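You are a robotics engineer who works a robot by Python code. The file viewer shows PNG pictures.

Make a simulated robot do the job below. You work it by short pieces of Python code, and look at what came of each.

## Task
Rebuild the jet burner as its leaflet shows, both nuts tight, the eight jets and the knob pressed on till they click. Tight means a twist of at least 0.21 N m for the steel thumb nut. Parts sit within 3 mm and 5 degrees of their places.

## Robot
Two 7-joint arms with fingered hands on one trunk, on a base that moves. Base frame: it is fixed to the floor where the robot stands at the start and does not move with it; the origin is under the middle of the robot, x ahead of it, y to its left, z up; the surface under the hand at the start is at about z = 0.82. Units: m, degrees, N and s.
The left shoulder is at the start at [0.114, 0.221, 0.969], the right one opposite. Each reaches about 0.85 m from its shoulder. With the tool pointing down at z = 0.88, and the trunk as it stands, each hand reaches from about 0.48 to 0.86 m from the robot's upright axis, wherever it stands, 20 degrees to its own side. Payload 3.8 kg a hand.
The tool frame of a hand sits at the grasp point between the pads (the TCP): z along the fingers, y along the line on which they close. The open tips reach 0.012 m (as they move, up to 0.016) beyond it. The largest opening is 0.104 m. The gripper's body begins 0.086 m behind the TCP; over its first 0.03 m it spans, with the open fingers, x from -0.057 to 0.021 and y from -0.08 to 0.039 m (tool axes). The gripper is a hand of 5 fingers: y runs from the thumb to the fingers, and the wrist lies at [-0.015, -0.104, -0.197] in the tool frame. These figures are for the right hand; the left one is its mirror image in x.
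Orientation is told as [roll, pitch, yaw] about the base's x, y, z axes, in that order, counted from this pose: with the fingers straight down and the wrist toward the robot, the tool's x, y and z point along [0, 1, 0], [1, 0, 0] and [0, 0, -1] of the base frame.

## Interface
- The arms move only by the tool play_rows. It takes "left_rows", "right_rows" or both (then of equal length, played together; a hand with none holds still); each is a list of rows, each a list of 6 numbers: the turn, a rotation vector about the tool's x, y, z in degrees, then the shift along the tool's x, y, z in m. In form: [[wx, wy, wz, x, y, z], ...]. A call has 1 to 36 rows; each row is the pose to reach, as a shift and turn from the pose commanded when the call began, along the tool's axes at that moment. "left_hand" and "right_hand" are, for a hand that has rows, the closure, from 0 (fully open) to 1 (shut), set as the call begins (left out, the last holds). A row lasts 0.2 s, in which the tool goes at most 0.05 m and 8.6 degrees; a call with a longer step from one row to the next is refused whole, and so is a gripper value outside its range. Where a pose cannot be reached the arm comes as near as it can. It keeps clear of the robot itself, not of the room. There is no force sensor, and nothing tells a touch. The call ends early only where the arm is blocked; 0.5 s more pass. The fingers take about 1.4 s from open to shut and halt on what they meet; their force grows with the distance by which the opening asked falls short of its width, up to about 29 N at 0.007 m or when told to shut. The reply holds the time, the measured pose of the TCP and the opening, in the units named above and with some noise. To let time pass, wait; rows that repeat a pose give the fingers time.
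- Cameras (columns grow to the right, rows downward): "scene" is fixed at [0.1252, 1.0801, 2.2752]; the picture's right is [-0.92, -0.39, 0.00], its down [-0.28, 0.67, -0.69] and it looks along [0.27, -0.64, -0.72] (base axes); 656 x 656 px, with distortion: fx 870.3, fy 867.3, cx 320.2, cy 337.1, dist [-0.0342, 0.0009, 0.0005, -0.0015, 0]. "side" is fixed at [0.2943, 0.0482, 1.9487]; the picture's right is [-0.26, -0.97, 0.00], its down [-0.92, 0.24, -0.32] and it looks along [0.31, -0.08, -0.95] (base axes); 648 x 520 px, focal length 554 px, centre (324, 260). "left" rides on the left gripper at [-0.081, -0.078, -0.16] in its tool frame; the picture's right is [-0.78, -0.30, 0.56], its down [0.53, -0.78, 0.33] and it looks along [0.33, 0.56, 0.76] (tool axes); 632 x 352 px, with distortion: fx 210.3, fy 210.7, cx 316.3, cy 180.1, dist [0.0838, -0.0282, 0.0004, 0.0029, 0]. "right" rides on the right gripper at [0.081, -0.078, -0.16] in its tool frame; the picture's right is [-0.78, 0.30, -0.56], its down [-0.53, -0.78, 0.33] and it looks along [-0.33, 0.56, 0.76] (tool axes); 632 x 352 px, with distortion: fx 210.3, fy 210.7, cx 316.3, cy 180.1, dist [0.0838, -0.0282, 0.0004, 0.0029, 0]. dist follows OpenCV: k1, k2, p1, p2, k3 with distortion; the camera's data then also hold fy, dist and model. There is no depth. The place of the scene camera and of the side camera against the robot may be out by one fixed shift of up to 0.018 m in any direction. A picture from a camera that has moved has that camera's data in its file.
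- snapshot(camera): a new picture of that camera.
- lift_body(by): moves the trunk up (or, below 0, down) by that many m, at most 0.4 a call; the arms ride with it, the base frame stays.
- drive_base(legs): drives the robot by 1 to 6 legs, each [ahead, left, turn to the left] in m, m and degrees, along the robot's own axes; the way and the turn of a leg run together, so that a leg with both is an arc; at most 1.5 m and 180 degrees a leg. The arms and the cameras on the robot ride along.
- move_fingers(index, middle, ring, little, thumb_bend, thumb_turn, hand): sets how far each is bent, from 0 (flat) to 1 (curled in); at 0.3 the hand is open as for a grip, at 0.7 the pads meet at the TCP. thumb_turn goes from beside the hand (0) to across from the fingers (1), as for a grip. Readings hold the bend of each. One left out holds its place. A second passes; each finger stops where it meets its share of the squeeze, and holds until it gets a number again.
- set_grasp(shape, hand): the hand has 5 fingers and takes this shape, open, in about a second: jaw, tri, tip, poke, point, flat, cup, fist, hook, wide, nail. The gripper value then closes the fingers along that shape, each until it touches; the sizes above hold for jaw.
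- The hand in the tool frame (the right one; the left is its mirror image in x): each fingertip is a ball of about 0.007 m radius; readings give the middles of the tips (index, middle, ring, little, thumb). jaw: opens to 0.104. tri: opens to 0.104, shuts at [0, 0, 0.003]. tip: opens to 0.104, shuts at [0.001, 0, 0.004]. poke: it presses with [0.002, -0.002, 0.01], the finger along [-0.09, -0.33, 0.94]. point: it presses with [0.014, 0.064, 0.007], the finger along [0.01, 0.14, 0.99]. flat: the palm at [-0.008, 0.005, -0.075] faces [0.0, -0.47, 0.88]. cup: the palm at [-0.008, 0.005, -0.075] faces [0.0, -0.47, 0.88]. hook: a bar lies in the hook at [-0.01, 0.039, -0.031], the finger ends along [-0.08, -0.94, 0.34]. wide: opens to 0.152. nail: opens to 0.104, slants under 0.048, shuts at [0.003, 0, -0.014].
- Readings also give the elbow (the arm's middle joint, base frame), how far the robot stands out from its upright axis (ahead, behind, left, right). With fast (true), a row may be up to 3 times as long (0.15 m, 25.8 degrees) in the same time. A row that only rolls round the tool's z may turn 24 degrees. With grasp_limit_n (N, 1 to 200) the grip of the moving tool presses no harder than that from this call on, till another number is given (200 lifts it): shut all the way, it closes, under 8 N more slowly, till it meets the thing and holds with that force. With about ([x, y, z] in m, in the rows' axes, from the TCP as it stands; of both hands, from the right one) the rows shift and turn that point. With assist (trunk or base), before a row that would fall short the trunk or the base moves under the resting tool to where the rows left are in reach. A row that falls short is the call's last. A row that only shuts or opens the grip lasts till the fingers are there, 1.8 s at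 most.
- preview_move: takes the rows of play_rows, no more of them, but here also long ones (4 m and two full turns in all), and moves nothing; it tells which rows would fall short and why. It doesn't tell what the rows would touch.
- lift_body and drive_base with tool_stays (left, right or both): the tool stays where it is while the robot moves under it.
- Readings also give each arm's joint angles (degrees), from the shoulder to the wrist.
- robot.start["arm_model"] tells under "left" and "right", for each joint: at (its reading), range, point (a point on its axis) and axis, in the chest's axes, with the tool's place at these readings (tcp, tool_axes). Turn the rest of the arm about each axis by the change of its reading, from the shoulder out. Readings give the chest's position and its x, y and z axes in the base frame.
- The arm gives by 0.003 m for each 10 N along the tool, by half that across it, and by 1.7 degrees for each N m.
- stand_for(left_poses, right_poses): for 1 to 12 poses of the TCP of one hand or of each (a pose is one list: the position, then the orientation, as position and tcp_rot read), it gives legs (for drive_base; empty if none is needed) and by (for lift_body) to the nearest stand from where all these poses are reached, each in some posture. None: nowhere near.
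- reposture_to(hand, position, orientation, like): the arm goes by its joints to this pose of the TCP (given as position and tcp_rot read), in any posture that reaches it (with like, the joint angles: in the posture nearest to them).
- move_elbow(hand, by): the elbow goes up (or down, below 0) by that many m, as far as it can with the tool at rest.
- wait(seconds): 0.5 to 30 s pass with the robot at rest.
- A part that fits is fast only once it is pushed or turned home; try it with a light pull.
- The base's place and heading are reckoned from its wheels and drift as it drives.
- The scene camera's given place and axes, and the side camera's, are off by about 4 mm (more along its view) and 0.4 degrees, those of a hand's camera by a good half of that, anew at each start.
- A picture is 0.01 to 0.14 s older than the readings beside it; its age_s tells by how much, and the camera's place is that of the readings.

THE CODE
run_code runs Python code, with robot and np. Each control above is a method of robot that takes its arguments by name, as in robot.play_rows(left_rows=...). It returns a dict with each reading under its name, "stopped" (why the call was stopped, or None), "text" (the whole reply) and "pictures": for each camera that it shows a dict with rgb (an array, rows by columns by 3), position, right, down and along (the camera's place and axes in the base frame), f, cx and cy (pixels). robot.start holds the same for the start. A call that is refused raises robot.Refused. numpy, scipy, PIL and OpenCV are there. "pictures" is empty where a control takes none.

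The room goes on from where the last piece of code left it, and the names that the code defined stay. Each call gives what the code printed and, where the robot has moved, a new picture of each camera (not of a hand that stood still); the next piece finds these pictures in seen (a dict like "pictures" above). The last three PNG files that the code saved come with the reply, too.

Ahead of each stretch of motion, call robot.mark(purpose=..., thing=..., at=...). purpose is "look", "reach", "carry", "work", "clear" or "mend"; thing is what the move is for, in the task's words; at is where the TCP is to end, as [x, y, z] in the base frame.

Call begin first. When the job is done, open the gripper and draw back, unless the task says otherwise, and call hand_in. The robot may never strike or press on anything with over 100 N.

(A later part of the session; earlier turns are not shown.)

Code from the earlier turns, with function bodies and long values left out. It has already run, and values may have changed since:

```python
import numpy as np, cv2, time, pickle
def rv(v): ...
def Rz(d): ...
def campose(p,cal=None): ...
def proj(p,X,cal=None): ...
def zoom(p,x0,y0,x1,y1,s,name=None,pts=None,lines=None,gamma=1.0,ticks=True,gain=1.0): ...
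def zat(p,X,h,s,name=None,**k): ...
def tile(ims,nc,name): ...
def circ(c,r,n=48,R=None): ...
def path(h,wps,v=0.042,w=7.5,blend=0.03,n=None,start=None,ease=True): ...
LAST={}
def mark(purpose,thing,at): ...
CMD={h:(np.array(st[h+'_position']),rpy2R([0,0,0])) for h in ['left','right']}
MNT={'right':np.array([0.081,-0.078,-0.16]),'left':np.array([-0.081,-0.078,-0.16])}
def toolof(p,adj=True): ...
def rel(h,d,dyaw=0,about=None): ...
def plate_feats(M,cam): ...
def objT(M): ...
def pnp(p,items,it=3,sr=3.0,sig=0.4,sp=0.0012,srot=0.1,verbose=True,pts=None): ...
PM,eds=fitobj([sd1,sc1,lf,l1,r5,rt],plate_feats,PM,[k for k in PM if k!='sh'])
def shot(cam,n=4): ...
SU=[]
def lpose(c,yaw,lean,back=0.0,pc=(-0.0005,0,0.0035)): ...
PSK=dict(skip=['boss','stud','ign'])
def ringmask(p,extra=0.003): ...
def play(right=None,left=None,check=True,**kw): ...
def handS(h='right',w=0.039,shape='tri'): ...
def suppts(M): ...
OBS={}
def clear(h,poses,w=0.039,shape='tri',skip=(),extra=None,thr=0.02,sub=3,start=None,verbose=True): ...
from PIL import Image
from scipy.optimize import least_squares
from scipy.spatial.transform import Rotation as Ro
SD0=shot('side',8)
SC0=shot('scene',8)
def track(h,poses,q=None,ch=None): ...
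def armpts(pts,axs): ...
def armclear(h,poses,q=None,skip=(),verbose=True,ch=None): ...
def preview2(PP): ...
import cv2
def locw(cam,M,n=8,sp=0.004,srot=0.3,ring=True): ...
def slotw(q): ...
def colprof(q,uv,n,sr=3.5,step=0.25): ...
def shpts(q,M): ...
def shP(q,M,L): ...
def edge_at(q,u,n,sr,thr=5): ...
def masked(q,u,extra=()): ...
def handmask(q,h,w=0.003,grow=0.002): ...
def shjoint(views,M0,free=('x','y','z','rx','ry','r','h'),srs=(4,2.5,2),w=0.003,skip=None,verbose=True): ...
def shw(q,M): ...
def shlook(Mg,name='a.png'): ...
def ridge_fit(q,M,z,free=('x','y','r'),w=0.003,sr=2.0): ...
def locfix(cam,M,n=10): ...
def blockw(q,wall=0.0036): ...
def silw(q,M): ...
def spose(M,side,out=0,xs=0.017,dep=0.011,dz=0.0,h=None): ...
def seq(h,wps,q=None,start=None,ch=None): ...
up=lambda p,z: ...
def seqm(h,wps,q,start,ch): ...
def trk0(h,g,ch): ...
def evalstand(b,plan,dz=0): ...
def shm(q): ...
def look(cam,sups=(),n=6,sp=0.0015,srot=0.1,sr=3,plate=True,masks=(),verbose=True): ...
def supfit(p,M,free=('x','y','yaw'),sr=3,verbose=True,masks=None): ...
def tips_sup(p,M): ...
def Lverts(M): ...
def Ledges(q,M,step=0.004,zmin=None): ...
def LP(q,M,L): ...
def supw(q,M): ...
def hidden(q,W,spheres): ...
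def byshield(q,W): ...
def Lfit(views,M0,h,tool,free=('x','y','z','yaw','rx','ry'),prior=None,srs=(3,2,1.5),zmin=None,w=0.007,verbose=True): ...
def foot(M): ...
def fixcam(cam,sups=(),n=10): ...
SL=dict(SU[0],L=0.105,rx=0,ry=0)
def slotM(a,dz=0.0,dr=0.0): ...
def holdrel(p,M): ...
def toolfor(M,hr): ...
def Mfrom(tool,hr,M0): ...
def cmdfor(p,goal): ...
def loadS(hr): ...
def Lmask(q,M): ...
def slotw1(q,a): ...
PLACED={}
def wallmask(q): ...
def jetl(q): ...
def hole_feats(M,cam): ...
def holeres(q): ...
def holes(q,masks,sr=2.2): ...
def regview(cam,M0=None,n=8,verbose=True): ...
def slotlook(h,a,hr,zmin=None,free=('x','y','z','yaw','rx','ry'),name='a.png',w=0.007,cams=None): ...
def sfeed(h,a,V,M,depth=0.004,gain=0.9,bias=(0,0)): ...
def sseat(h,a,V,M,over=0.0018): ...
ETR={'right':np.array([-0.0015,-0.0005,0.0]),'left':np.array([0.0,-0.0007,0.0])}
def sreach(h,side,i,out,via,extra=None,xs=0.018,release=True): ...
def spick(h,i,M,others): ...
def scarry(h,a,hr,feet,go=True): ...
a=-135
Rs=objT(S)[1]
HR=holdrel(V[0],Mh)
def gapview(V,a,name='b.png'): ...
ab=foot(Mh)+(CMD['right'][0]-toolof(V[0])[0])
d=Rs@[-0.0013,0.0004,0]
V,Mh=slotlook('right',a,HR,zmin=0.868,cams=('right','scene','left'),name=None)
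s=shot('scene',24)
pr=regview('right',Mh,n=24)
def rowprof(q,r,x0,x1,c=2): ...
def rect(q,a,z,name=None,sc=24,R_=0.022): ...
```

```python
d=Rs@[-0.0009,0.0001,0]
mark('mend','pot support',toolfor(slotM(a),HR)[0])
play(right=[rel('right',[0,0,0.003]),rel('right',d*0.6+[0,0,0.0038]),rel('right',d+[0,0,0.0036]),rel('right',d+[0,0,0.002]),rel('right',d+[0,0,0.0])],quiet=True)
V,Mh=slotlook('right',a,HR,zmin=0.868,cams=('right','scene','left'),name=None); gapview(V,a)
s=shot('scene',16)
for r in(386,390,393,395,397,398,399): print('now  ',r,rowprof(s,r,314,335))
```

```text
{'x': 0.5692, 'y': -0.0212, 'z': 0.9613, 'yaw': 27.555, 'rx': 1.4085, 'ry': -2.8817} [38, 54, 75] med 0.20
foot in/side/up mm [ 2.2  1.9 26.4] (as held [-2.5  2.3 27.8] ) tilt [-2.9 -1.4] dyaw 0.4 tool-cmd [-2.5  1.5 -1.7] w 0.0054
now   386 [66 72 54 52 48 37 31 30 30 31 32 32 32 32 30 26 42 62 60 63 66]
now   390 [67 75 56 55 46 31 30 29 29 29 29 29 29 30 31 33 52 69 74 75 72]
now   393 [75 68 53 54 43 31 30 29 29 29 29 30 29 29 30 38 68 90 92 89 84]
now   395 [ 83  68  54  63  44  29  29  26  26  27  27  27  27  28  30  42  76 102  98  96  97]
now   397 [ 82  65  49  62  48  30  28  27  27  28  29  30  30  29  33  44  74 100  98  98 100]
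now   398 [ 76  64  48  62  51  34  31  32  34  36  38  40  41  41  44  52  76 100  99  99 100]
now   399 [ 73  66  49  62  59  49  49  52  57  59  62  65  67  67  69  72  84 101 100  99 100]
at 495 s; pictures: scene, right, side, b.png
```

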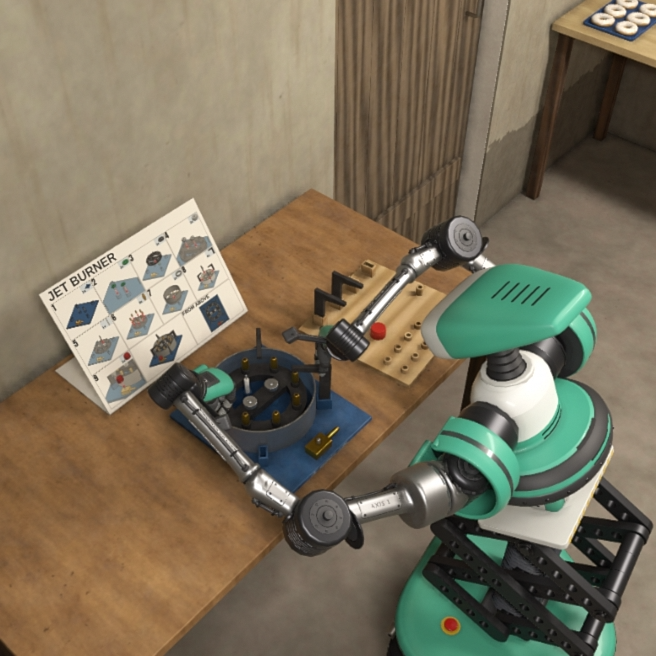

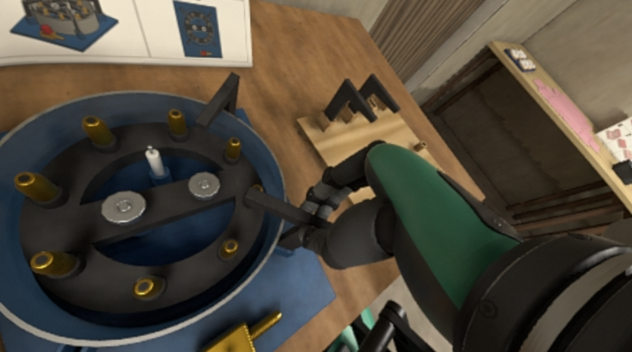

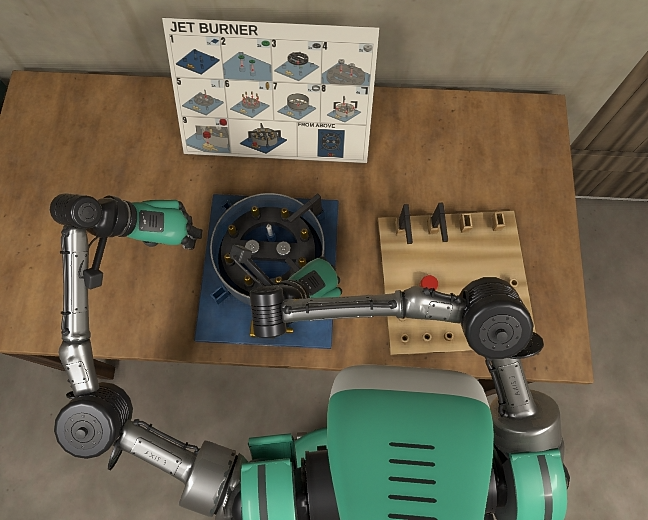

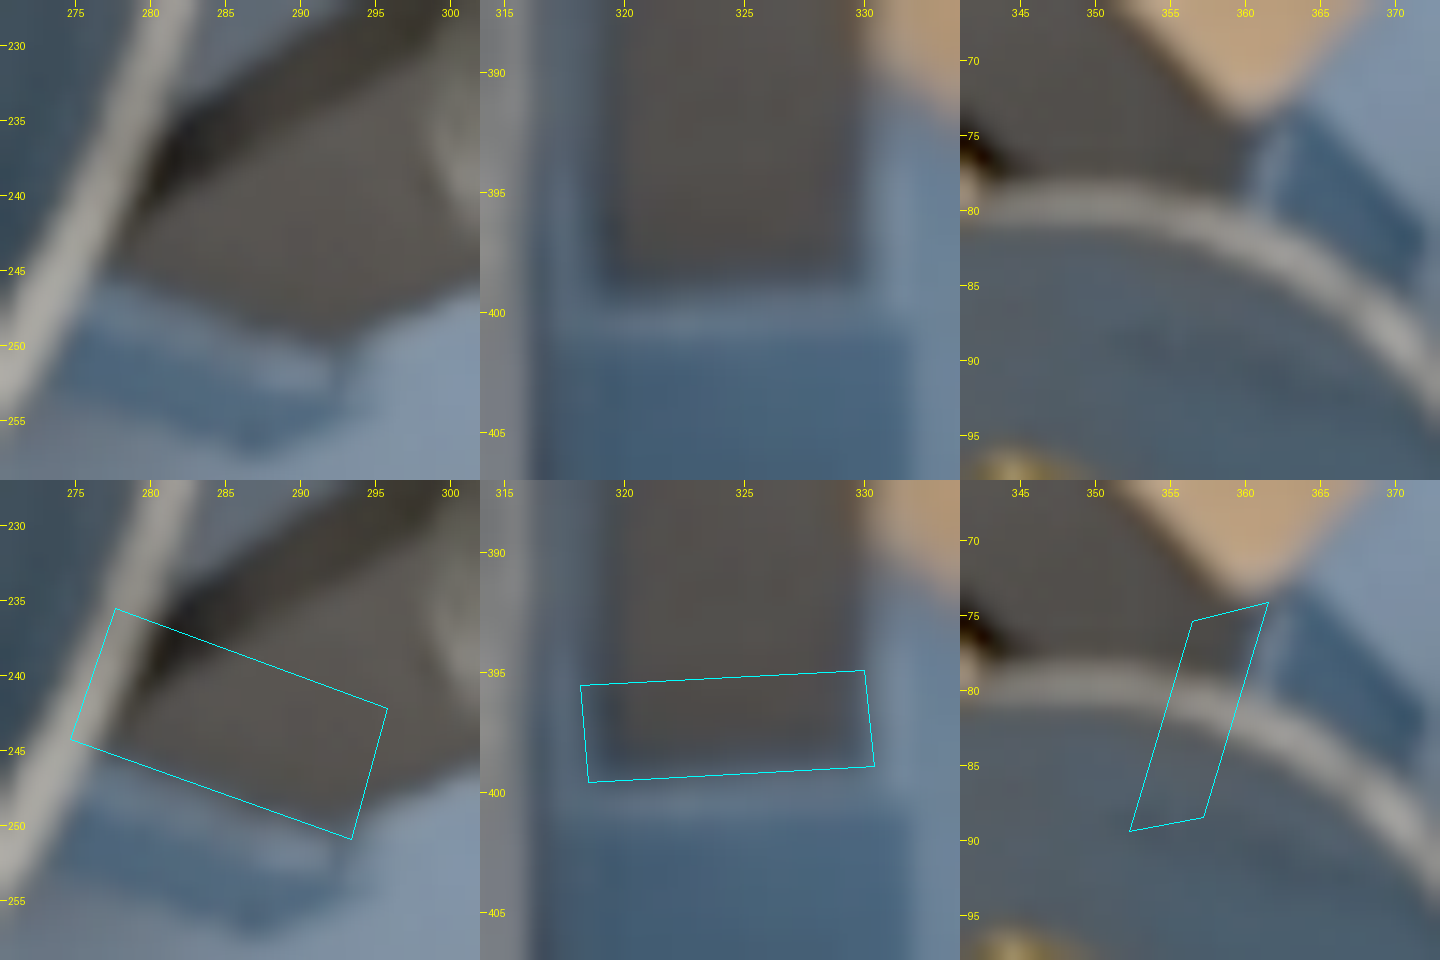

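```python
def sseat2(h,a,V,M,over=0.0025,k=0.75):
    S=slotM(a); t,R=objT(M); Rs=objT(S)[1]; H=(foot(M)-foot(S))[2]; w=Ro.from_matrix(Rs@R.T).as_rotvec()*k
    ab=foot(M)+(CMD[h][0]-toolof(V[0])[0]); P,Q=CMD[h]; pp=[]
    for s_,z in((0.5,H*0.12),(1,H*0.35),(1,H*0.62),(1,H*0.85),(1,H),(1,H+over)):
        dR=rv(w*s_); pp.append((ab+dR@(P-ab)-[0,0,z],dR@Q))
    play(**{h:pp},quiet=True)
HR=holdrel(V[0],Mh); mark('work','pot support',toolfor(slotM(a),HR)[0])
sseat2('right',a,V,Mh)
V,Mh=slotlook('right',a,HR,zmin=0.868,cams=('right','scene','left'),name=None); print(tips_sup(V[0],Mh))
p=V[0]; zoom(p,120,0,340,290,4,'b.png',gamma=0.6,lines=supw(p,Mh)+supw(p,PLACED[-45]))
Mp,D=Lfit([p,V[2],V[1]],PLACED[-45],'right',toolof(p),zmin=0.865,prior={'z':0.003}); print((objT(slotM(-45))[1].T@(objT(Mp)[0]-objT(slotM(-45))[0])*1e3).round(1))
```

```text
{'x': 0.5725, 'y': -0.0178, 'z': 0.9364, 'yaw': 27.0976, 'rx': 0.3469, 'ry': -0.1598} [31, 35, 50] med 0.19
foot in/side/up mm [1.7 1.3 0.8] (as held [2.6 1.2 0.3] ) tilt [-0.2 -0.3] dyaw -0.0 tool-cmd [-2.   1.1  1.2] w 0.0055
index [ 28.1  -9.3 -11.6] | middle [ 11.1  -9.2 -12.5] | thumb [ 20.4  10.9 -11. ]
{'x': 0.7674, 'y': -0.0812, 'z': 0.9353, 'yaw': 117.9678, 'rx': 0.3512, 'ry': -0.0315} [61, 9, 44] med 0.09
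[ 0.1 -1.3 -0.3]
at 496 s; pictures: scene, right, side, b.png
```

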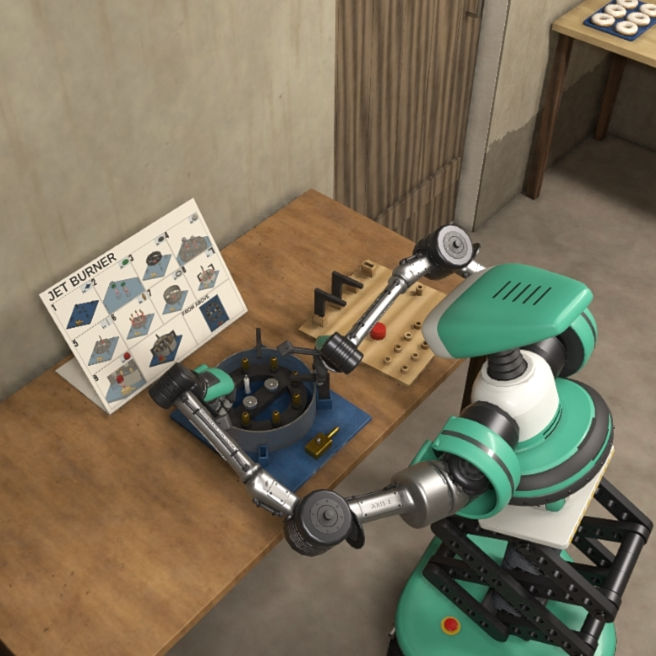

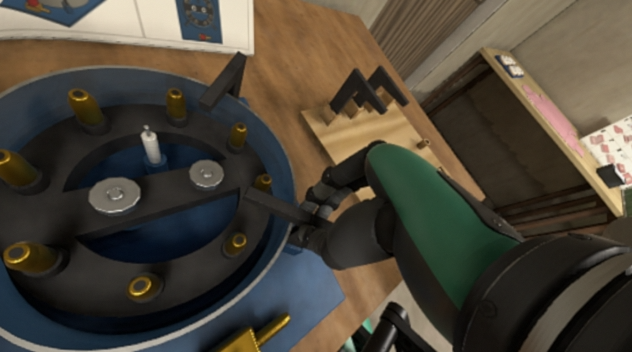

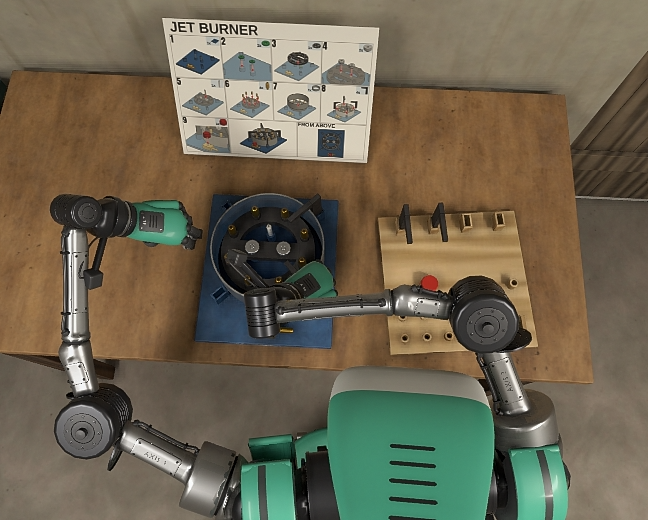

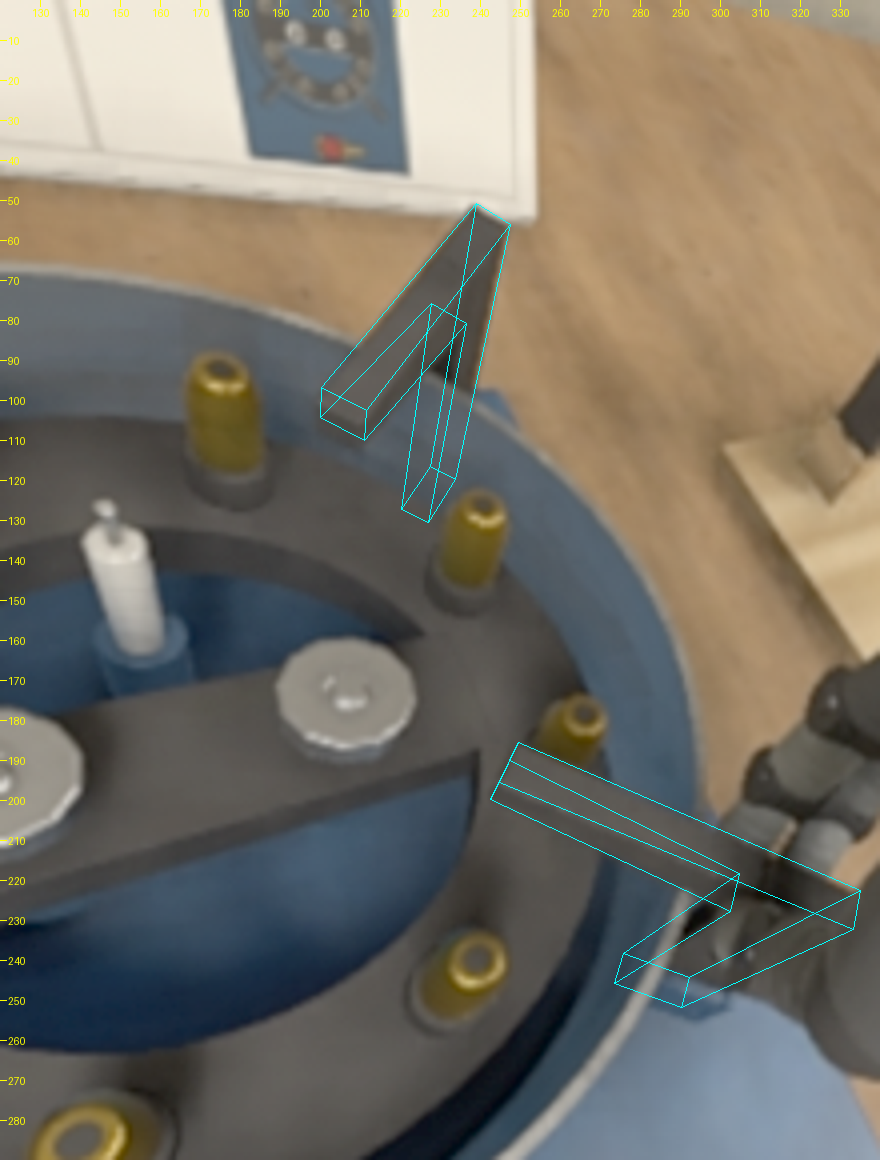

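```python
PLACED[a]=dict(Mh,z=0.9356,rx=0,ry=0); OBS['P%d'%a]=suppts(PLACED[a])
gL=spose(SU[0],-1,0,xs=0.018,h='left'); gL=(gL[0]-ETR['left'],gL[1])
waitR=lpose([0.52,-0.47,0.96],60,0)
P,R=CMD['right']
wR=[(P+[0,0,0.04],R),(np.array([0.56,-0.15,0.985]),Rz(45)@R),waitR]
ppR=path('right',wR,v=0.045,w=8.2,blend=0.025); n=len(ppR)
k0=7; ppL=[CMD['left']]*k0+path('left',[(np.array([0.70,-0.10,0.99]),gL[1]),up(gL,0.045),gL],v=0.042,blend=0.025)
N=max(n,len(ppL)); ppR+=[ppR[-1]]*(N-n); ppL+=[ppL[-1]]*(N-len(ppL)); print(n,N)
t=preview2({'right':ppR,'left':ppL}); print(t[:200])
ok=t.startswith('every')
for h,pp in(('right',ppR),('left',ppL)):
    b=clear(h,pp,w=0.027,thr=0.025); b2,_=armclear(h,pp); ok&=all(v[0]>0.004 for v in b.values()) and all(v[0]>0.02 for v in b2.values())
def handdist(ppR,ppL):
    A=handS('right',0.027)[0]; B=handS('left',0.027)[0]; tr=track('right',ppR); tl=track('left',ppL); o=[]
    for a_,b_,u,v in zip(ppR,ppL,tr,tl):
        WA=np.vstack([np.c_[A[:,:3]@a_[1].T+a_[0],A[:,3]],armpts(u[1],u[2])]); WB=np.vstack([np.c_[B[:,:3]@b_[1].T+b_[0],B[:,3]],armpts(v[1],v[2])])
        o.append((np.linalg.norm(WA[:,None,:3]-WB[None,:,:3],axis=2)-WA[:,None,3]-WB[None,:,3]).min())
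    return np.array(o)
hd_=handdist(ppR,ppL); print((hd_*1e3).round()); ok&=hd_.min()>0.03; print(ok)
```

```text
19 21
every row is in reach
left fingertips at the last pose, as now bent (base frame): [[0.672, -0.238, 0.925], [0.689, -0.24, 0.926], [0.709, -0.225, 0.985], [0.72, -0.226, 0.991], [0.686, -0.214, 0.926]]
clear: P-135 6mm row1 thumb, shield 21mm row1 thumb
right arm: table 96mm r17 | end q [133.  84. -83.  99. 126. -93. -44.] elbow [ 0.19  -0.579  1.007] maxerr 0.0
clear: SU0 8mm row21 index, SU1 24mm row21 index
left arm: table 113mm r1 | end q [127.   9. -91.  59. 128. -72. -44.] elbow [0.528 0.124 1.064] maxerr 0.0
[ 84. 104. 133. 164. 196. 230. 264. 289. 302. 305. 292. 279. 267. 256. 247. 238. 229. 212. 186. 184. 186.]
True
at 496 s; pictures: scene, side
```

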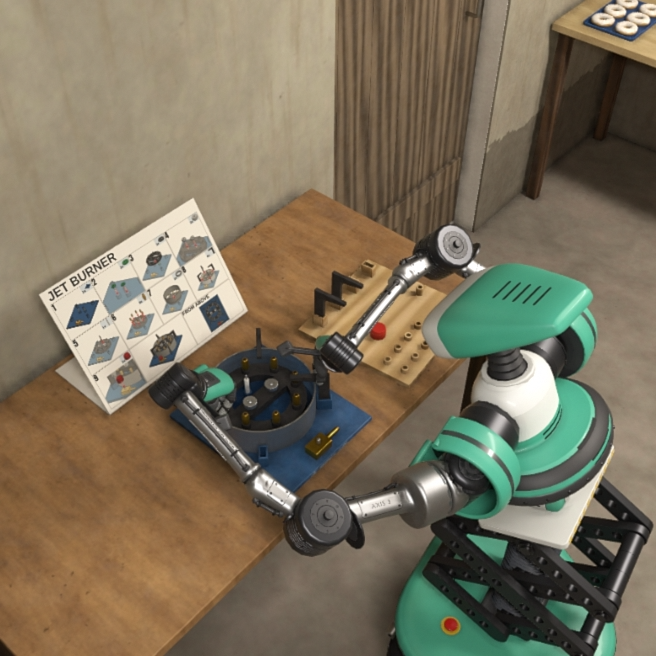

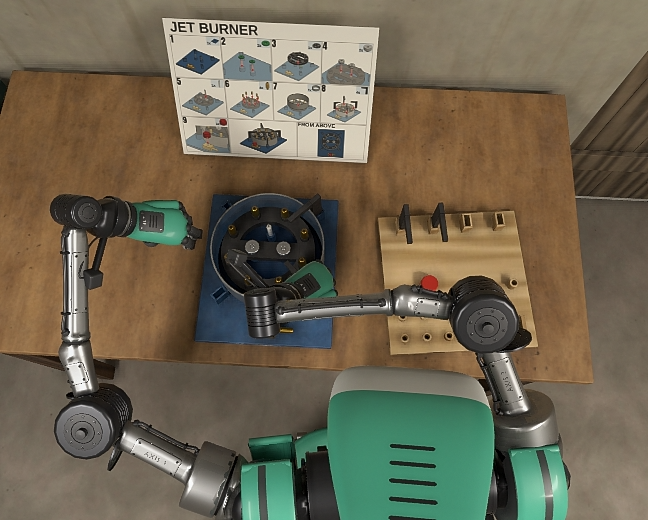

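```python
QL0=regview('left',None,n=16)
mark('clear','pot support',waitR[0]); play(right=[rel('right',(0,0,0.002))],rh=0.74,quiet=True)
ppR=[(a_+[0,0,0.002*max(0,1-i/3)],b_) for i,(a_,b_) in enumerate(ppR)]
play(right=ppR[:7],quiet=True,check=False)
mark('reach','pot support',gL[0]); play(right=ppR[7:],left=ppL[7:],lh=0.74,check=False)
print(LAST['left_elbow'],LAST['right_elbow'])
pl=look('left',(1,)); M=supfit(pl,SU[0]); print(tips_sup(pl,M))
zoom(pl,252,130,412,290,5,'b.png',gamma=0.6,lines=supw(pl,M))
```

```text
left adj [-0.1  0.4 -0.6] [-0.09  0.01 -0.05] holes [(2, (0.0, -0.1)), (3, (-0.0, -0.3)), (4, (-0.3, -0.1))]
right t 502.8 pos [ 0.5206 -0.4691  0.9641] err mm [1.  0.6 0.6] rot [-0.1, 0.0, 60.7] cmd [ 0.  0. 60.] w 0.0278 q [130.1, 84.4, -81.0, 99.5, 125.4, -92.1, -44.4] stopped None
left t 502.8 pos [ 0.6856 -0.2374  0.9301] err mm [3.  0.  1.4] rot [0.0, -0.1, -100.9] cmd [   0.     0.  -101.6] w 0.0278 q [125.9, 9.0, -88.9, 58.1, 126.3, -73.3, -43.7] stopped None
[0.5263, 0.1321, 1.059] [0.1927, -0.574, 1.0066]
pnp left [0. 0. 0.] [0. 0. 0.] n 6 med 0.0
{'x': (0.7018, 0.0001), 'y': (-0.2417, 0.0002), 'yaw': (168.7419, 0.225)} n 37 med 0.11
index [ 25.9  21.1 -11.2] | middle [ 9.5 19.9 -9.7] | thumb [ 16.9 -20.7  -9.8]
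at 503 s; pictures: scene, right, left, side, b.png
```

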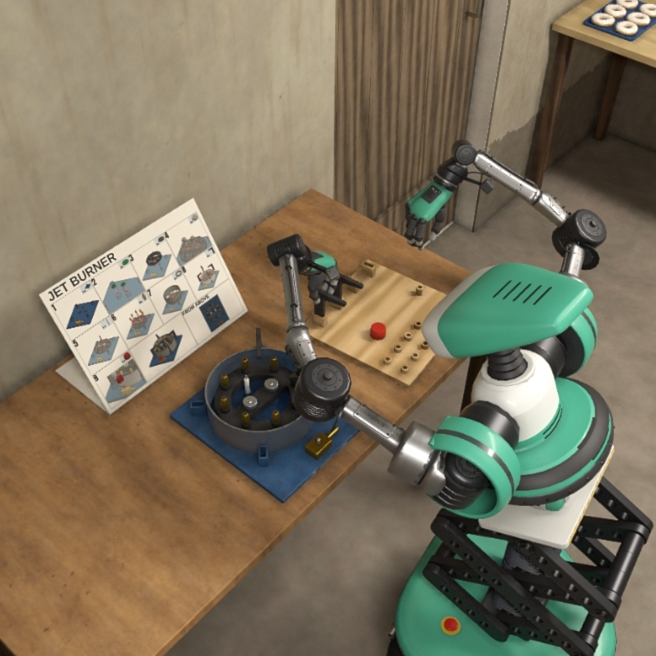

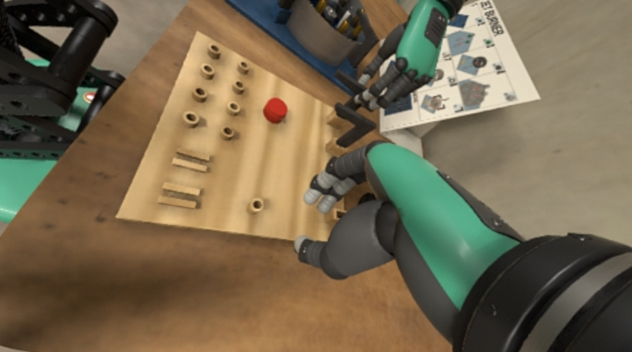

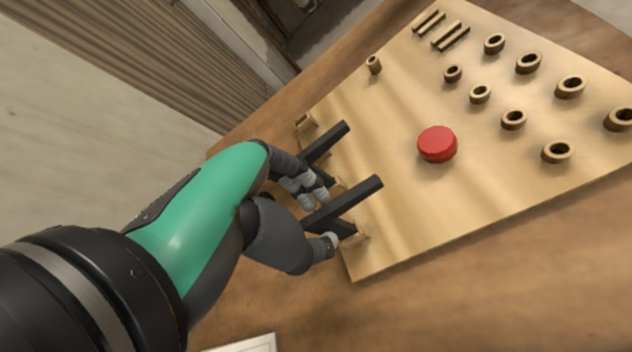

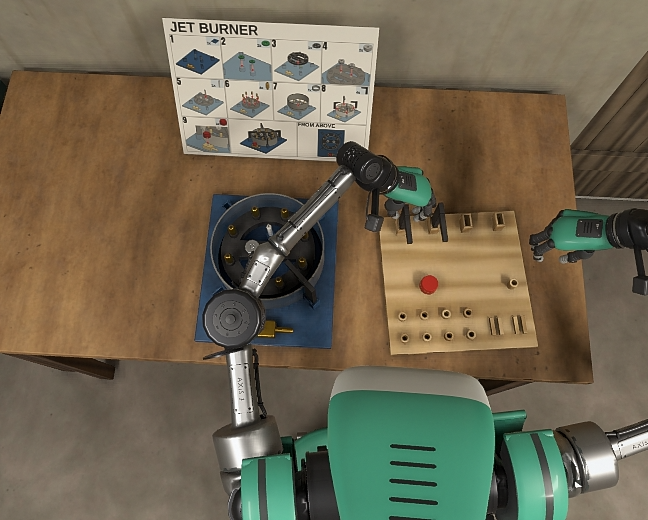

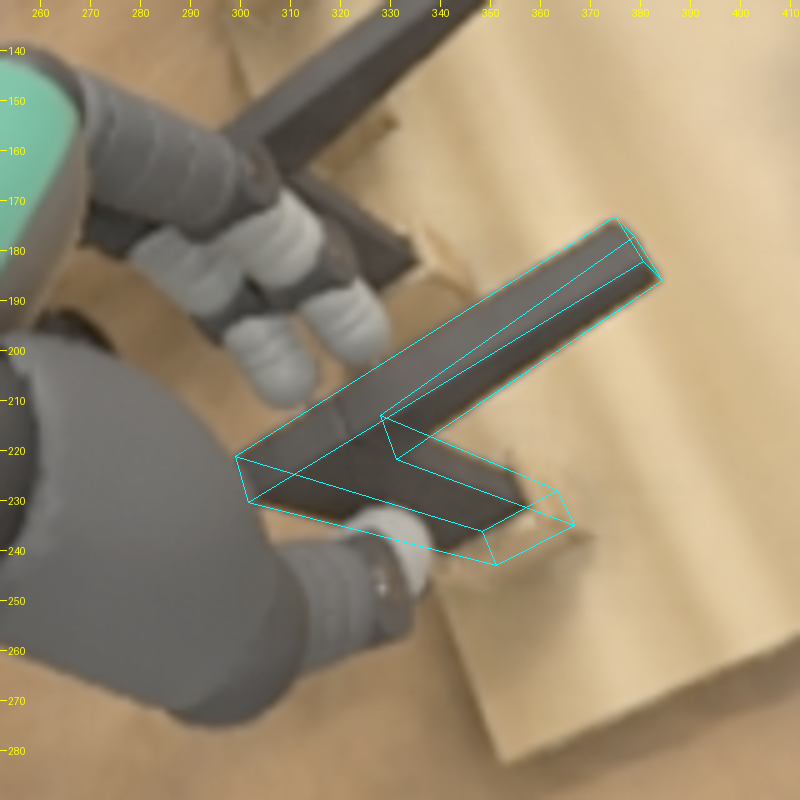

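```python
def front(q,P_):
    t,R=campose(q)[:2]; d=P_-t; ax=np.array(q['along']); return (d@ax)/np.linalg.norm(d,axis=1)>0.45
def shmask(q,M,grow=0.004):
    t,R=objT(M); P_=np.vstack([circ(t+R[:,2]*z_,M['r']+grow,n=60,R=R) for z_ in(grow,-M['h']-grow)]); P_=P_[front(q,P_)]
    if len(P_)<3: return np.array([[-9,-9],[-8,-9],[-9,-8]],'float32')
    return cv2.convexHull(np.array(proj(q,P_)).astype('float32'))[:,0,:]
def Lmask(q,M):
    t,R=objT(M); V,_=Lverts(M); W=V.reshape(-1,3)@R.T+t
    if not front(q,W).all(): return []
    U=np.array(proj(q,W)).reshape(2,6,2); o=[]
    for idx in([0,3,4,5],[0,1,2,3]):
        c=U[:,idx].reshape(-1,2); c=np.vstack([c+d for d in((2,2),(2,-2),(-2,2),(-2,-2))]); o.append(cv2.convexHull(c.astype('float32'))[:,0,:])
    return o
def slotfit(q,a,masks=(),size=False):
    S=slotM(a); Rs=objT(S)[1]; c=foot(S)+[0,0,PM['qh']]; v=np.zeros(4); L=[]
    for sg in(-1,1):
        L+=[(x,sg,0) for x in np.linspace(-0.8,0.8,9)]+[(sg,y,1) for y in np.linspace(-0.5,0.5,4)]
    L=np.array(L,float)
    def P(v):
        W=c+np.c_[v[0]+L[:,0]*(PM['ql']+v[2])/2,v[1]+L[:,1]*(PM['qw']+v[3])/2,0*L[:,0]]@Rs.T; T_=np.where(L[:,2:]>0,Rs[:,1],Rs[:,0]); u=np.array(proj(q,W)); d=np.array(proj(q,W+1e-4*T_))-u; d/=np.linalg.norm(d,axis=1)[:,None]; return u,np.c_[-d[:,1],d[:,0]],W
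    for sr in(1.5,1.1):
        u,n,W=P(v); bad=byshield(q,W); E=[None if bad[i] or masked(q,u[i],masks) else edge_at(q,u[i],n[i],sr,thr=4) for i in range(len(L))]; ok=np.array([e is not None for e in E])
        if ok.sum()<4: return None
        E=np.array([e for e in E if e is not None]); ss=0.001 if size else 0.00002
        v=least_squares(lambda v:np.r_[((E-P(v)[0][ok])*P(v)[1][ok]).sum(1),v[:2]/0.02,0.2*v[2:]/ss],v,x_scale=1e-3,loss='cauchy',f_scale=0.3).x
    return (v*1e3).round(2),int((ok&(L[:,2]==0)).sum()),int((ok&(L[:,2]==1)).sum())
SCs=regview('scene',None,n=24); SDs=regview('side',None,n=24)
print(SCs['adj'],SDs['adj'])
for a_ in(45,135):
    for q in(SCs,SDs,QL0): print(a_,q['cam'],slotfit(q,a_,q['masks']),slotfit(q,a_,q['masks'],size=True))
for q in(SC0,SD0):
    q.pop('adj',None); q['masks']=[]; pnp(q,[(plate_feats,PM,dict(PSK,xmask=[ringmask]))],sr=2,sp=0.002,srot=0.01)
    _b=byshield; byshield=lambda q,W:np.zeros(len(W),bool)
    print(q['cam'],[(a_,slotfit(q,a_)[0][:2]) for a_ in(45,135,-135,-45)]); byshield=_b
tile([rect(q,a_,PM['qh'],sc=12) for a_ in(45,135) for q in(SCs,SDs,QL0)],3,'a.png')
```

```text
[-0.0002  0.0007  0.0009  0.     -0.     -0.    ] [ 0.0003  0.0001 -0.0009  0.     -0.     -0.    ]
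45 scene (array([-1.04,  1.02, -0.  , -0.  ]), 18, 8) (array([-1.15,  1.03, -0.26, -0.86]), 18, 8)
45 side (array([-1.41, -0.45,  0.  , -0.  ]), 8, 4) (array([-1.4 , -0.5 ,  0.04, -0.57]), 8, 4)
45 left None None
135 scene (array([ 0.61,  0.74, -0.  , -0.  ]), 18, 8) (array([ 0.51,  0.73, -1.32, -0.21]), 18, 8)
135 side (array([-0.7 ,  1.26, -0.  ,  0.  ]), 18, 7) (array([-0.56,  0.67, -0.32,  1.22]), 16, 7)
135 left (array([ 0.43, -0.31, -0.  ,  0.  ]), 18, 8) (array([ 0.36, -0.32, -0.61,  0.05]), 18, 8)
pnp scene [-0.37  0.98  1.3 ] [-0.  0. -0.] n 169 med 0.1
scene [(45, array([2.54, 3.04])), (135, array([0.65, 0.83])), (-135, array([ 0.72, -1.52])), (-45, array([-2.15, -0.74]))]
pnp side [ 0.33  0.06 -0.67] [ 0.  0. -0.] n 190 med 0.1
side [(45, array([-1.57, -0.21])), (135, array([-0.33,  1.29])), (-135, array([1.47, 0.3 ])), (-45, array([ 0.21, -1.51]))]
at 503 s; pictures: a.png
```

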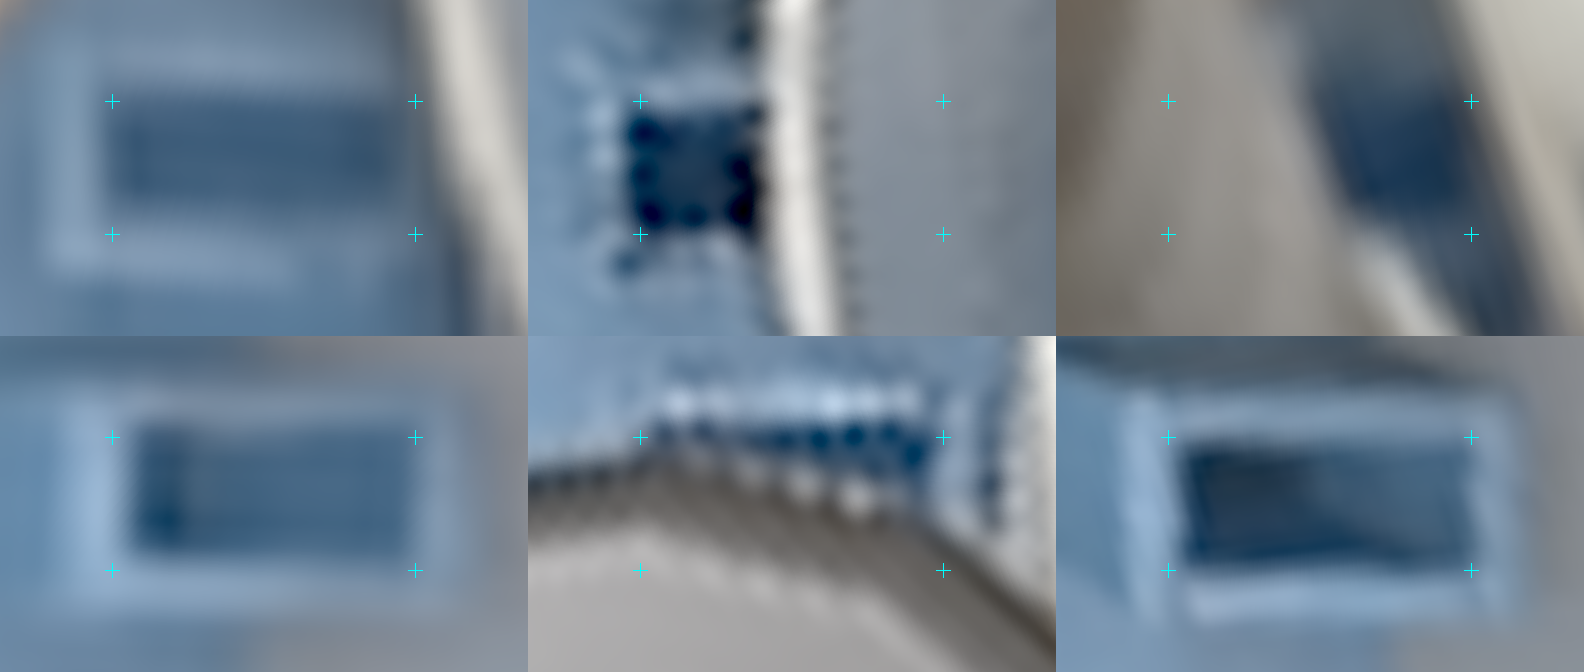

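```python
SLOFF={('scene',45):(-1.1,1.0),('side',45):(-1.5,-0.3),('scene',135):(0.6,0.75),('side',135):(-0.4,1.25)}
ADJ={'scene':SCs['adj'].copy(),'side':SDs['adj'].copy()}
def fixview(cam,a,n=12):
    q=shot(cam,n); q['adj']=ADJ[cam].copy(); q['adj'][:3]-=objT(slotM(a))[1]@[*SLOFF[(cam,a)],0]/1e3; q['masks']=[]; return q
print(slotfit(fixview('scene',45),45),slotfit(fixview('scene',135),135))
def spick(h,i,M,others):
    k='rh' if h=='right' else 'lh'; p=shot(h,4); M=supfit(p,M,verbose=False); hr0=holdrel(p,dict(SL,x=M['x'],y=M['y'],z=M['z'],yaw=M['yaw']))
    play(**{h:[CMD[h]],k:0.965},grasp_limit_n=18,quiet=True)
    mark('carry','pot support',CMD[h][0]+[0,0,0.05])
    play(**{h:[rel(h,(0,0,z)) for z in(0.003,0.010,0.020,0.032,0.043,0.05)]},quiet=True)
    print('w',LAST[h+'_width'],LAST[h+'_fingertips']); OBS.pop('SU%d'%i)
    p=shot(h,8); s=shot('scene',8); sd=shot('side',8)
    Mh,D=Lfit([p,s,sd],Mfrom(toolof(p),hr0,SL),h,toolof(p),prior={'z':0.0003,'x':0.001,'y':0.001}); print(tips_sup(p,Mh),foot(Mh).round(4))
    c=objT(Mh)[0]+[-0.02,0,-0.045]
    tile([zat(p,c,55,5,None,gamma=0.6,lines=supw(p,Mh)),zat(s,c,27,10,None,gamma=0.6,lines=supw(s,Mh)),zat(sd,c,27,10,None,gamma=0.6,lines=supw(sd,Mh))],3,'a.png')
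    return p,Mh,holdrel(p,Mh)
pl,Mh,HR=spick('left',0,M,(1,))
a=45; ft=foot(slotM(a)); print(ft)
FEET=[((0.69,-0.19,0.93),0.05),((0.72,-0.08,0.958),0.3),((0.80,0.07,0.945),0.85),((ft[0]+0.008,ft[1]+0.004,0.915),1.0),38.8]
print(scarry('left',a,HR,FEET,go=False))
```

```text
(array([ 0.05,  0.03, -0.  , -0.  ]), 18, 8) (array([ 0.03, -0.01, -0.  , -0.  ]), 18, 8)
w 0.0055 [[-0.0092, 0.0079, 0.0048], [0.0094, 0.009, 0.0041], [0.0253, -0.0036, -0.0648], [0.0367, -0.0053, -0.0699], [0.0, -0.0106, 0.0039]]
{'x': 0.7014, 'y': -0.2417, 'z': 0.9853, 'yaw': 165.203, 'rx': -1.4564, 'ry': 0.9511} [43, 58, 42] med 0.25
index [ 26.1   8.8 -11.1] | middle [  7.5   8.8 -10.7] | thumb [ 18.  -10.2 -10.9] [ 0.6927 -0.2366  0.8802]
[0.8189 0.1077 0.8306]
14 every row is in reach
clear: slots 7mm row14 load, shield 9mm row14 load, P-45 17mm row8 load, ring 27mm row14 load, S0 28mm row11 load
left arm: table 122mm r14 | end q [132.  48. -94.  63. 120. -76. -34.] elbow [0.481 0.314 1.061] maxerr 0.0
True
at 506 s; pictures: scene, left, side, a.png
```

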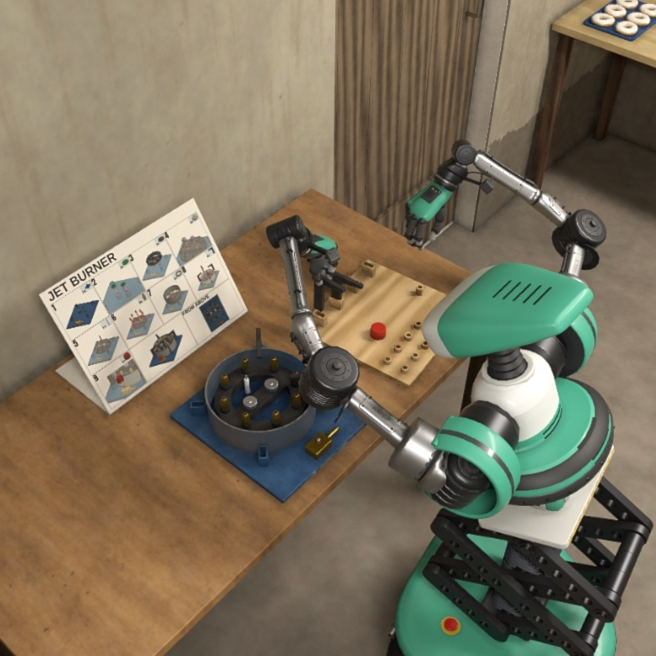

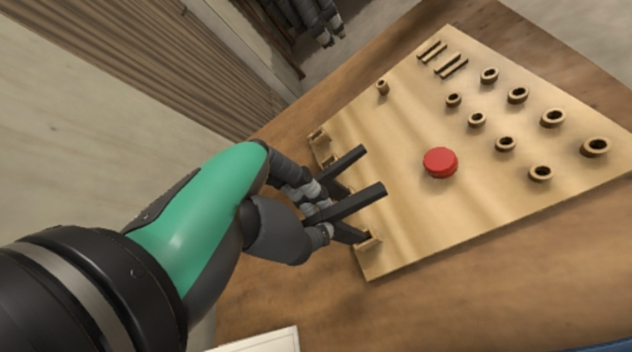

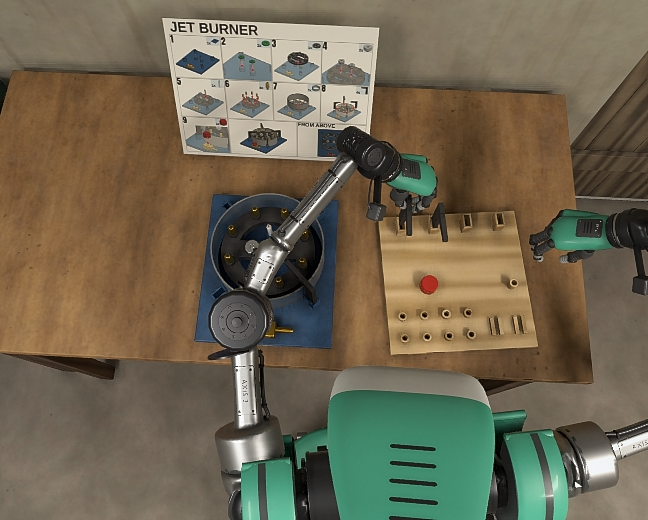

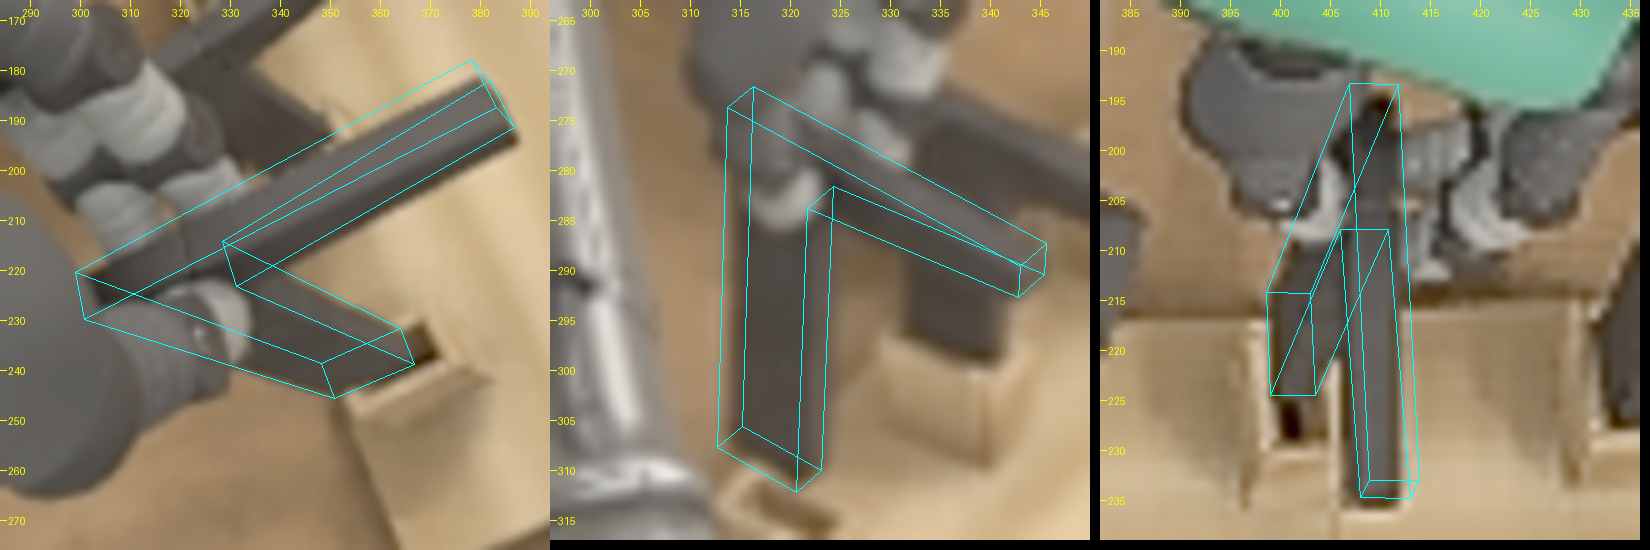

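```python
s=shot('scene',8); sd=shot('side',8)
Mh,D=Lfit([pl,s,sd],dict(Mh,yaw=Mh['yaw']-3),'left',toolof(pl),prior={'z':0.0005,'x':0.0015,'y':0.0015},srs=(4,3,2,1.5)); print(tips_sup(pl,Mh),foot(Mh).round(4))
c=objT(Mh)[0]+[-0.02,0,-0.045]
tile([zat(pl,c,55,5,None,gamma=0.6,lines=supw(pl,Mh)),zat(s,c,27,10,None,gamma=0.6,lines=supw(s,Mh)),zat(sd,c,27,10,None,gamma=0.6,lines=supw(sd,Mh))],3,'a.png')
HR=holdrel(pl,Mh)
FEET=[((0.69,-0.19,0.935),0.05),((0.715,-0.08,0.964),0.3),((0.80,0.07,0.948),0.85),((ft[0]+0.008,ft[1]+0.004,0.915),1.0),207.14-Mh['yaw']]
print(scarry('left',a,HR,FEET,go=False))
```

```text
{'x': 0.7013, 'y': -0.2407, 'z': 0.9884, 'yaw': 162.634, 'rx': -1.1506, 'ry': 0.1788} [73, 61, 46] med 0.18
index [ 25.2  10.9 -14.5] | middle [  6.5  10.1 -13.9] | thumb [ 17.9  -8.4 -14.1] [ 0.6913 -0.2353  0.8834]
14 every row is in reach
clear: slots 7mm row14 load, shield 9mm row14 load, P-45 22mm row8 load, ring 27mm row14 load
left arm: table 122mm r14 | end q [133.  49. -95.  66. 118. -74. -31.] elbow [0.478 0.317 1.062] maxerr 0.0
True
at 506 s; pictures: scene, side, a.png
```

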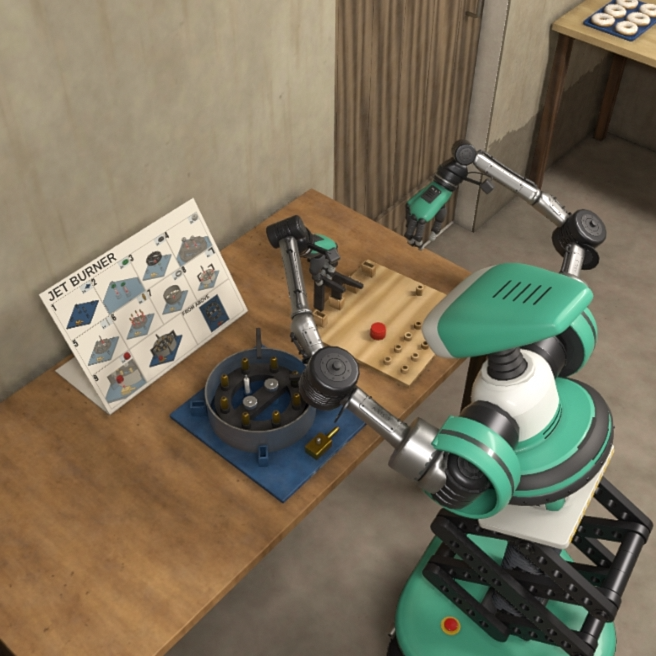

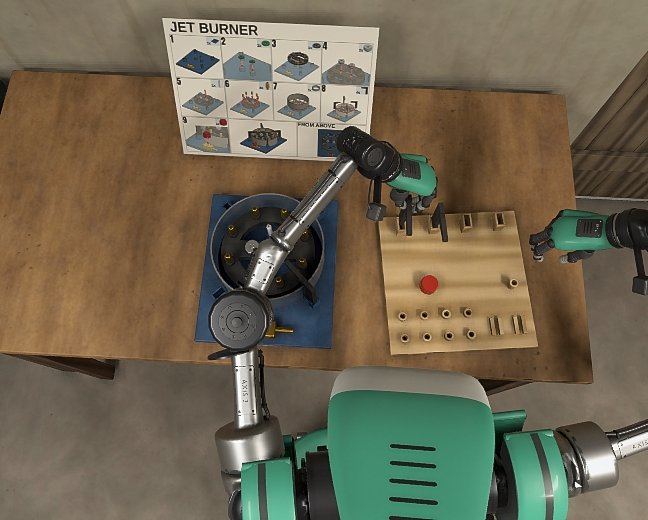

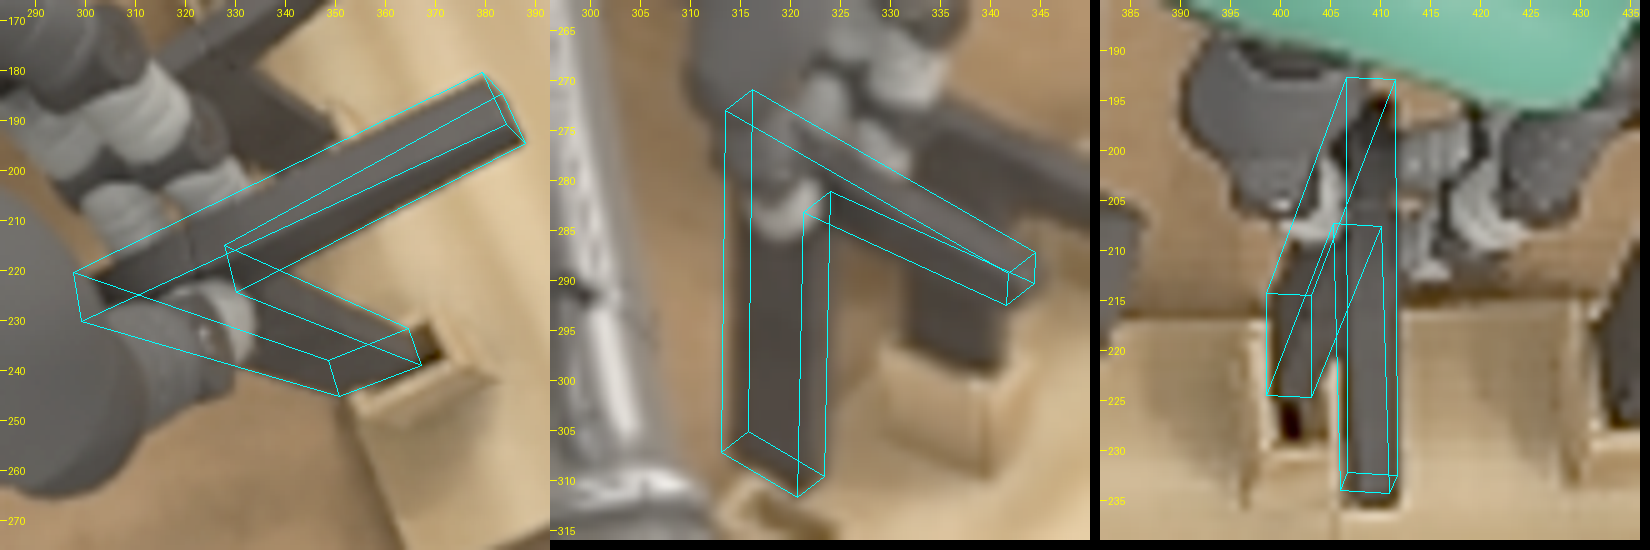

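```python
Mh,D=Lfit([pl,s,sd],dict(Mh,z=0.9856),'left',toolof(pl),free=('x','y','yaw','rx','ry'),prior={'x':0.0015,'y':0.0015},srs=(3,2,1.5)); print(tips_sup(pl,Mh),foot(Mh).round(4))
HR=holdrel(pl,Mh); FEET[-1]=207.14-Mh['yaw']
assert scarry('left',a,HR,FEET)
def slotlook(h,a,hr,zmin=None,free=('x','y','yaw','rx','ry'),name='a.png',w=0.007,cams=None,srs=(3,2,1.5)):
    S=slotM(a); M0=Mfrom(CMD[h],hr,SL); V=[regview(c,M0,verbose=c==h) if c in MNT else fixview(c,a) for c in (cams or (h,'scene','side'))]
    p=V[0]; M0=Mfrom(toolof(p),hr,SL); M,D=Lfit(V,M0,h,toolof(p),free=free,zmin=zmin,w=w,prior={'x':.001,'y':.001,'z':.0005,'yaw':2,'rx':2,'ry':2},srs=srs)
    Rs=objT(S)[1]; e=Rs.T@(foot(M)-foot(S)); tl=Rs.T@objT(M)[1][:,2]
    print('foot in/side/up mm',(e*1e3).round(1),'(as held',(Rs.T@(foot(M0)-foot(S))*1e3).round(1),') tilt',np.degrees(tl[:2]).round(1),'dyaw %.1f'%((M['yaw']-S['yaw']+180)%360-180),'tool-cmd',((toolof(p)[0]-CMD[h][0])*1e3).round(1),'w',LAST[h+'_width'])
    for q in V:
        m,_=Lfit([q],M,h,toolof(p),free=('x','y'),zmin=zmin,w=w,prior={'x':.002,'y':.002},srs=(1.5,),verbose=False) if len(D[V.index(q) if False else [id(v) for v in V].index(id(q))][1])>5 else (M,0)
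        print('   ',q['cam'],(Rs.T@(foot(m)-foot(S))*1e3).round(1)[:2])
    if name:
        c=foot(S)+[0,0,0.036]; ims=[]
        for ln in(0,1):
            for q,d in zip(V,D): ims.append(zat(q,c,24 if q['cam'] in MNT else 16,10 if q['cam'] in MNT else 15,None,gamma=0.55,lines=(supw(q,M)+slotw1(q,a)) if ln else None))
        tile(ims,len(V),name)
    return V,M
V,Mh=slotlook('left',a,HR,srs=(4,3,2,1.5))
```

```text
{'x': 0.7016, 'y': -0.2416, 'yaw': 162.9798, 'rx': -1.7907, 'ry': -0.2058} [73, 63, 50] med 0.18
index [ 25.7  10.  -11.8] | middle [  7.    9.3 -11.1] | thumb [ 18.3  -9.3 -11.5] [ 0.6912 -0.235   0.8807]
14 every row is in reach
clear: slots 7mm row14 load, shield 9mm row14 load, P-45 21mm row8 load, ring 27mm row14 load
left arm: table 122mm r14 | end q [133.  49. -95.  66. 118. -73. -31.] elbow [0.476 0.32  1.061] maxerr 0.0
left t 509.4 pos [0.8153 0.1032 0.9673] err mm [ 0.1 -1.9  0.9] rot [0.0, -2.1, -57.0] cmd [ -0.   -2.  -57.4] w 0.0058 q [133.1, 49.5, -95.0, 66.6, 118.6, -73.1, -30.9] stopped None
left adj [ 0.7  0.7 -0.1] [-0.03 -0.05 -0.22] holes [(1, (0.5, 0.1)), (2, (0.1, -0.0)), (3, (-0.5, -0.0)), (5, (-0.4, 0.0)), (6, (0.1, -0.1)), (7, (-0.1, -0.1))]
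{'x': 0.8293, 'y': 0.1145, 'yaw': -151.1346, 'rx': 0.8528, 'ry': 0.3493} [51, 47, 42] med 0.19
foot in/side/up mm [-1.6  0.6 38.1] (as held [-1.   0.1 38.1] ) tilt [ 0.4 -0.8] dyaw 1.7 tool-cmd [-0.1 -0.2  0.2] w 0.0058
    left [-1.5  0.6]
    scene [-1.8  1.2]
    side [-0.9  0.5]
at 509 s; pictures: scene, left, side, a.png
```

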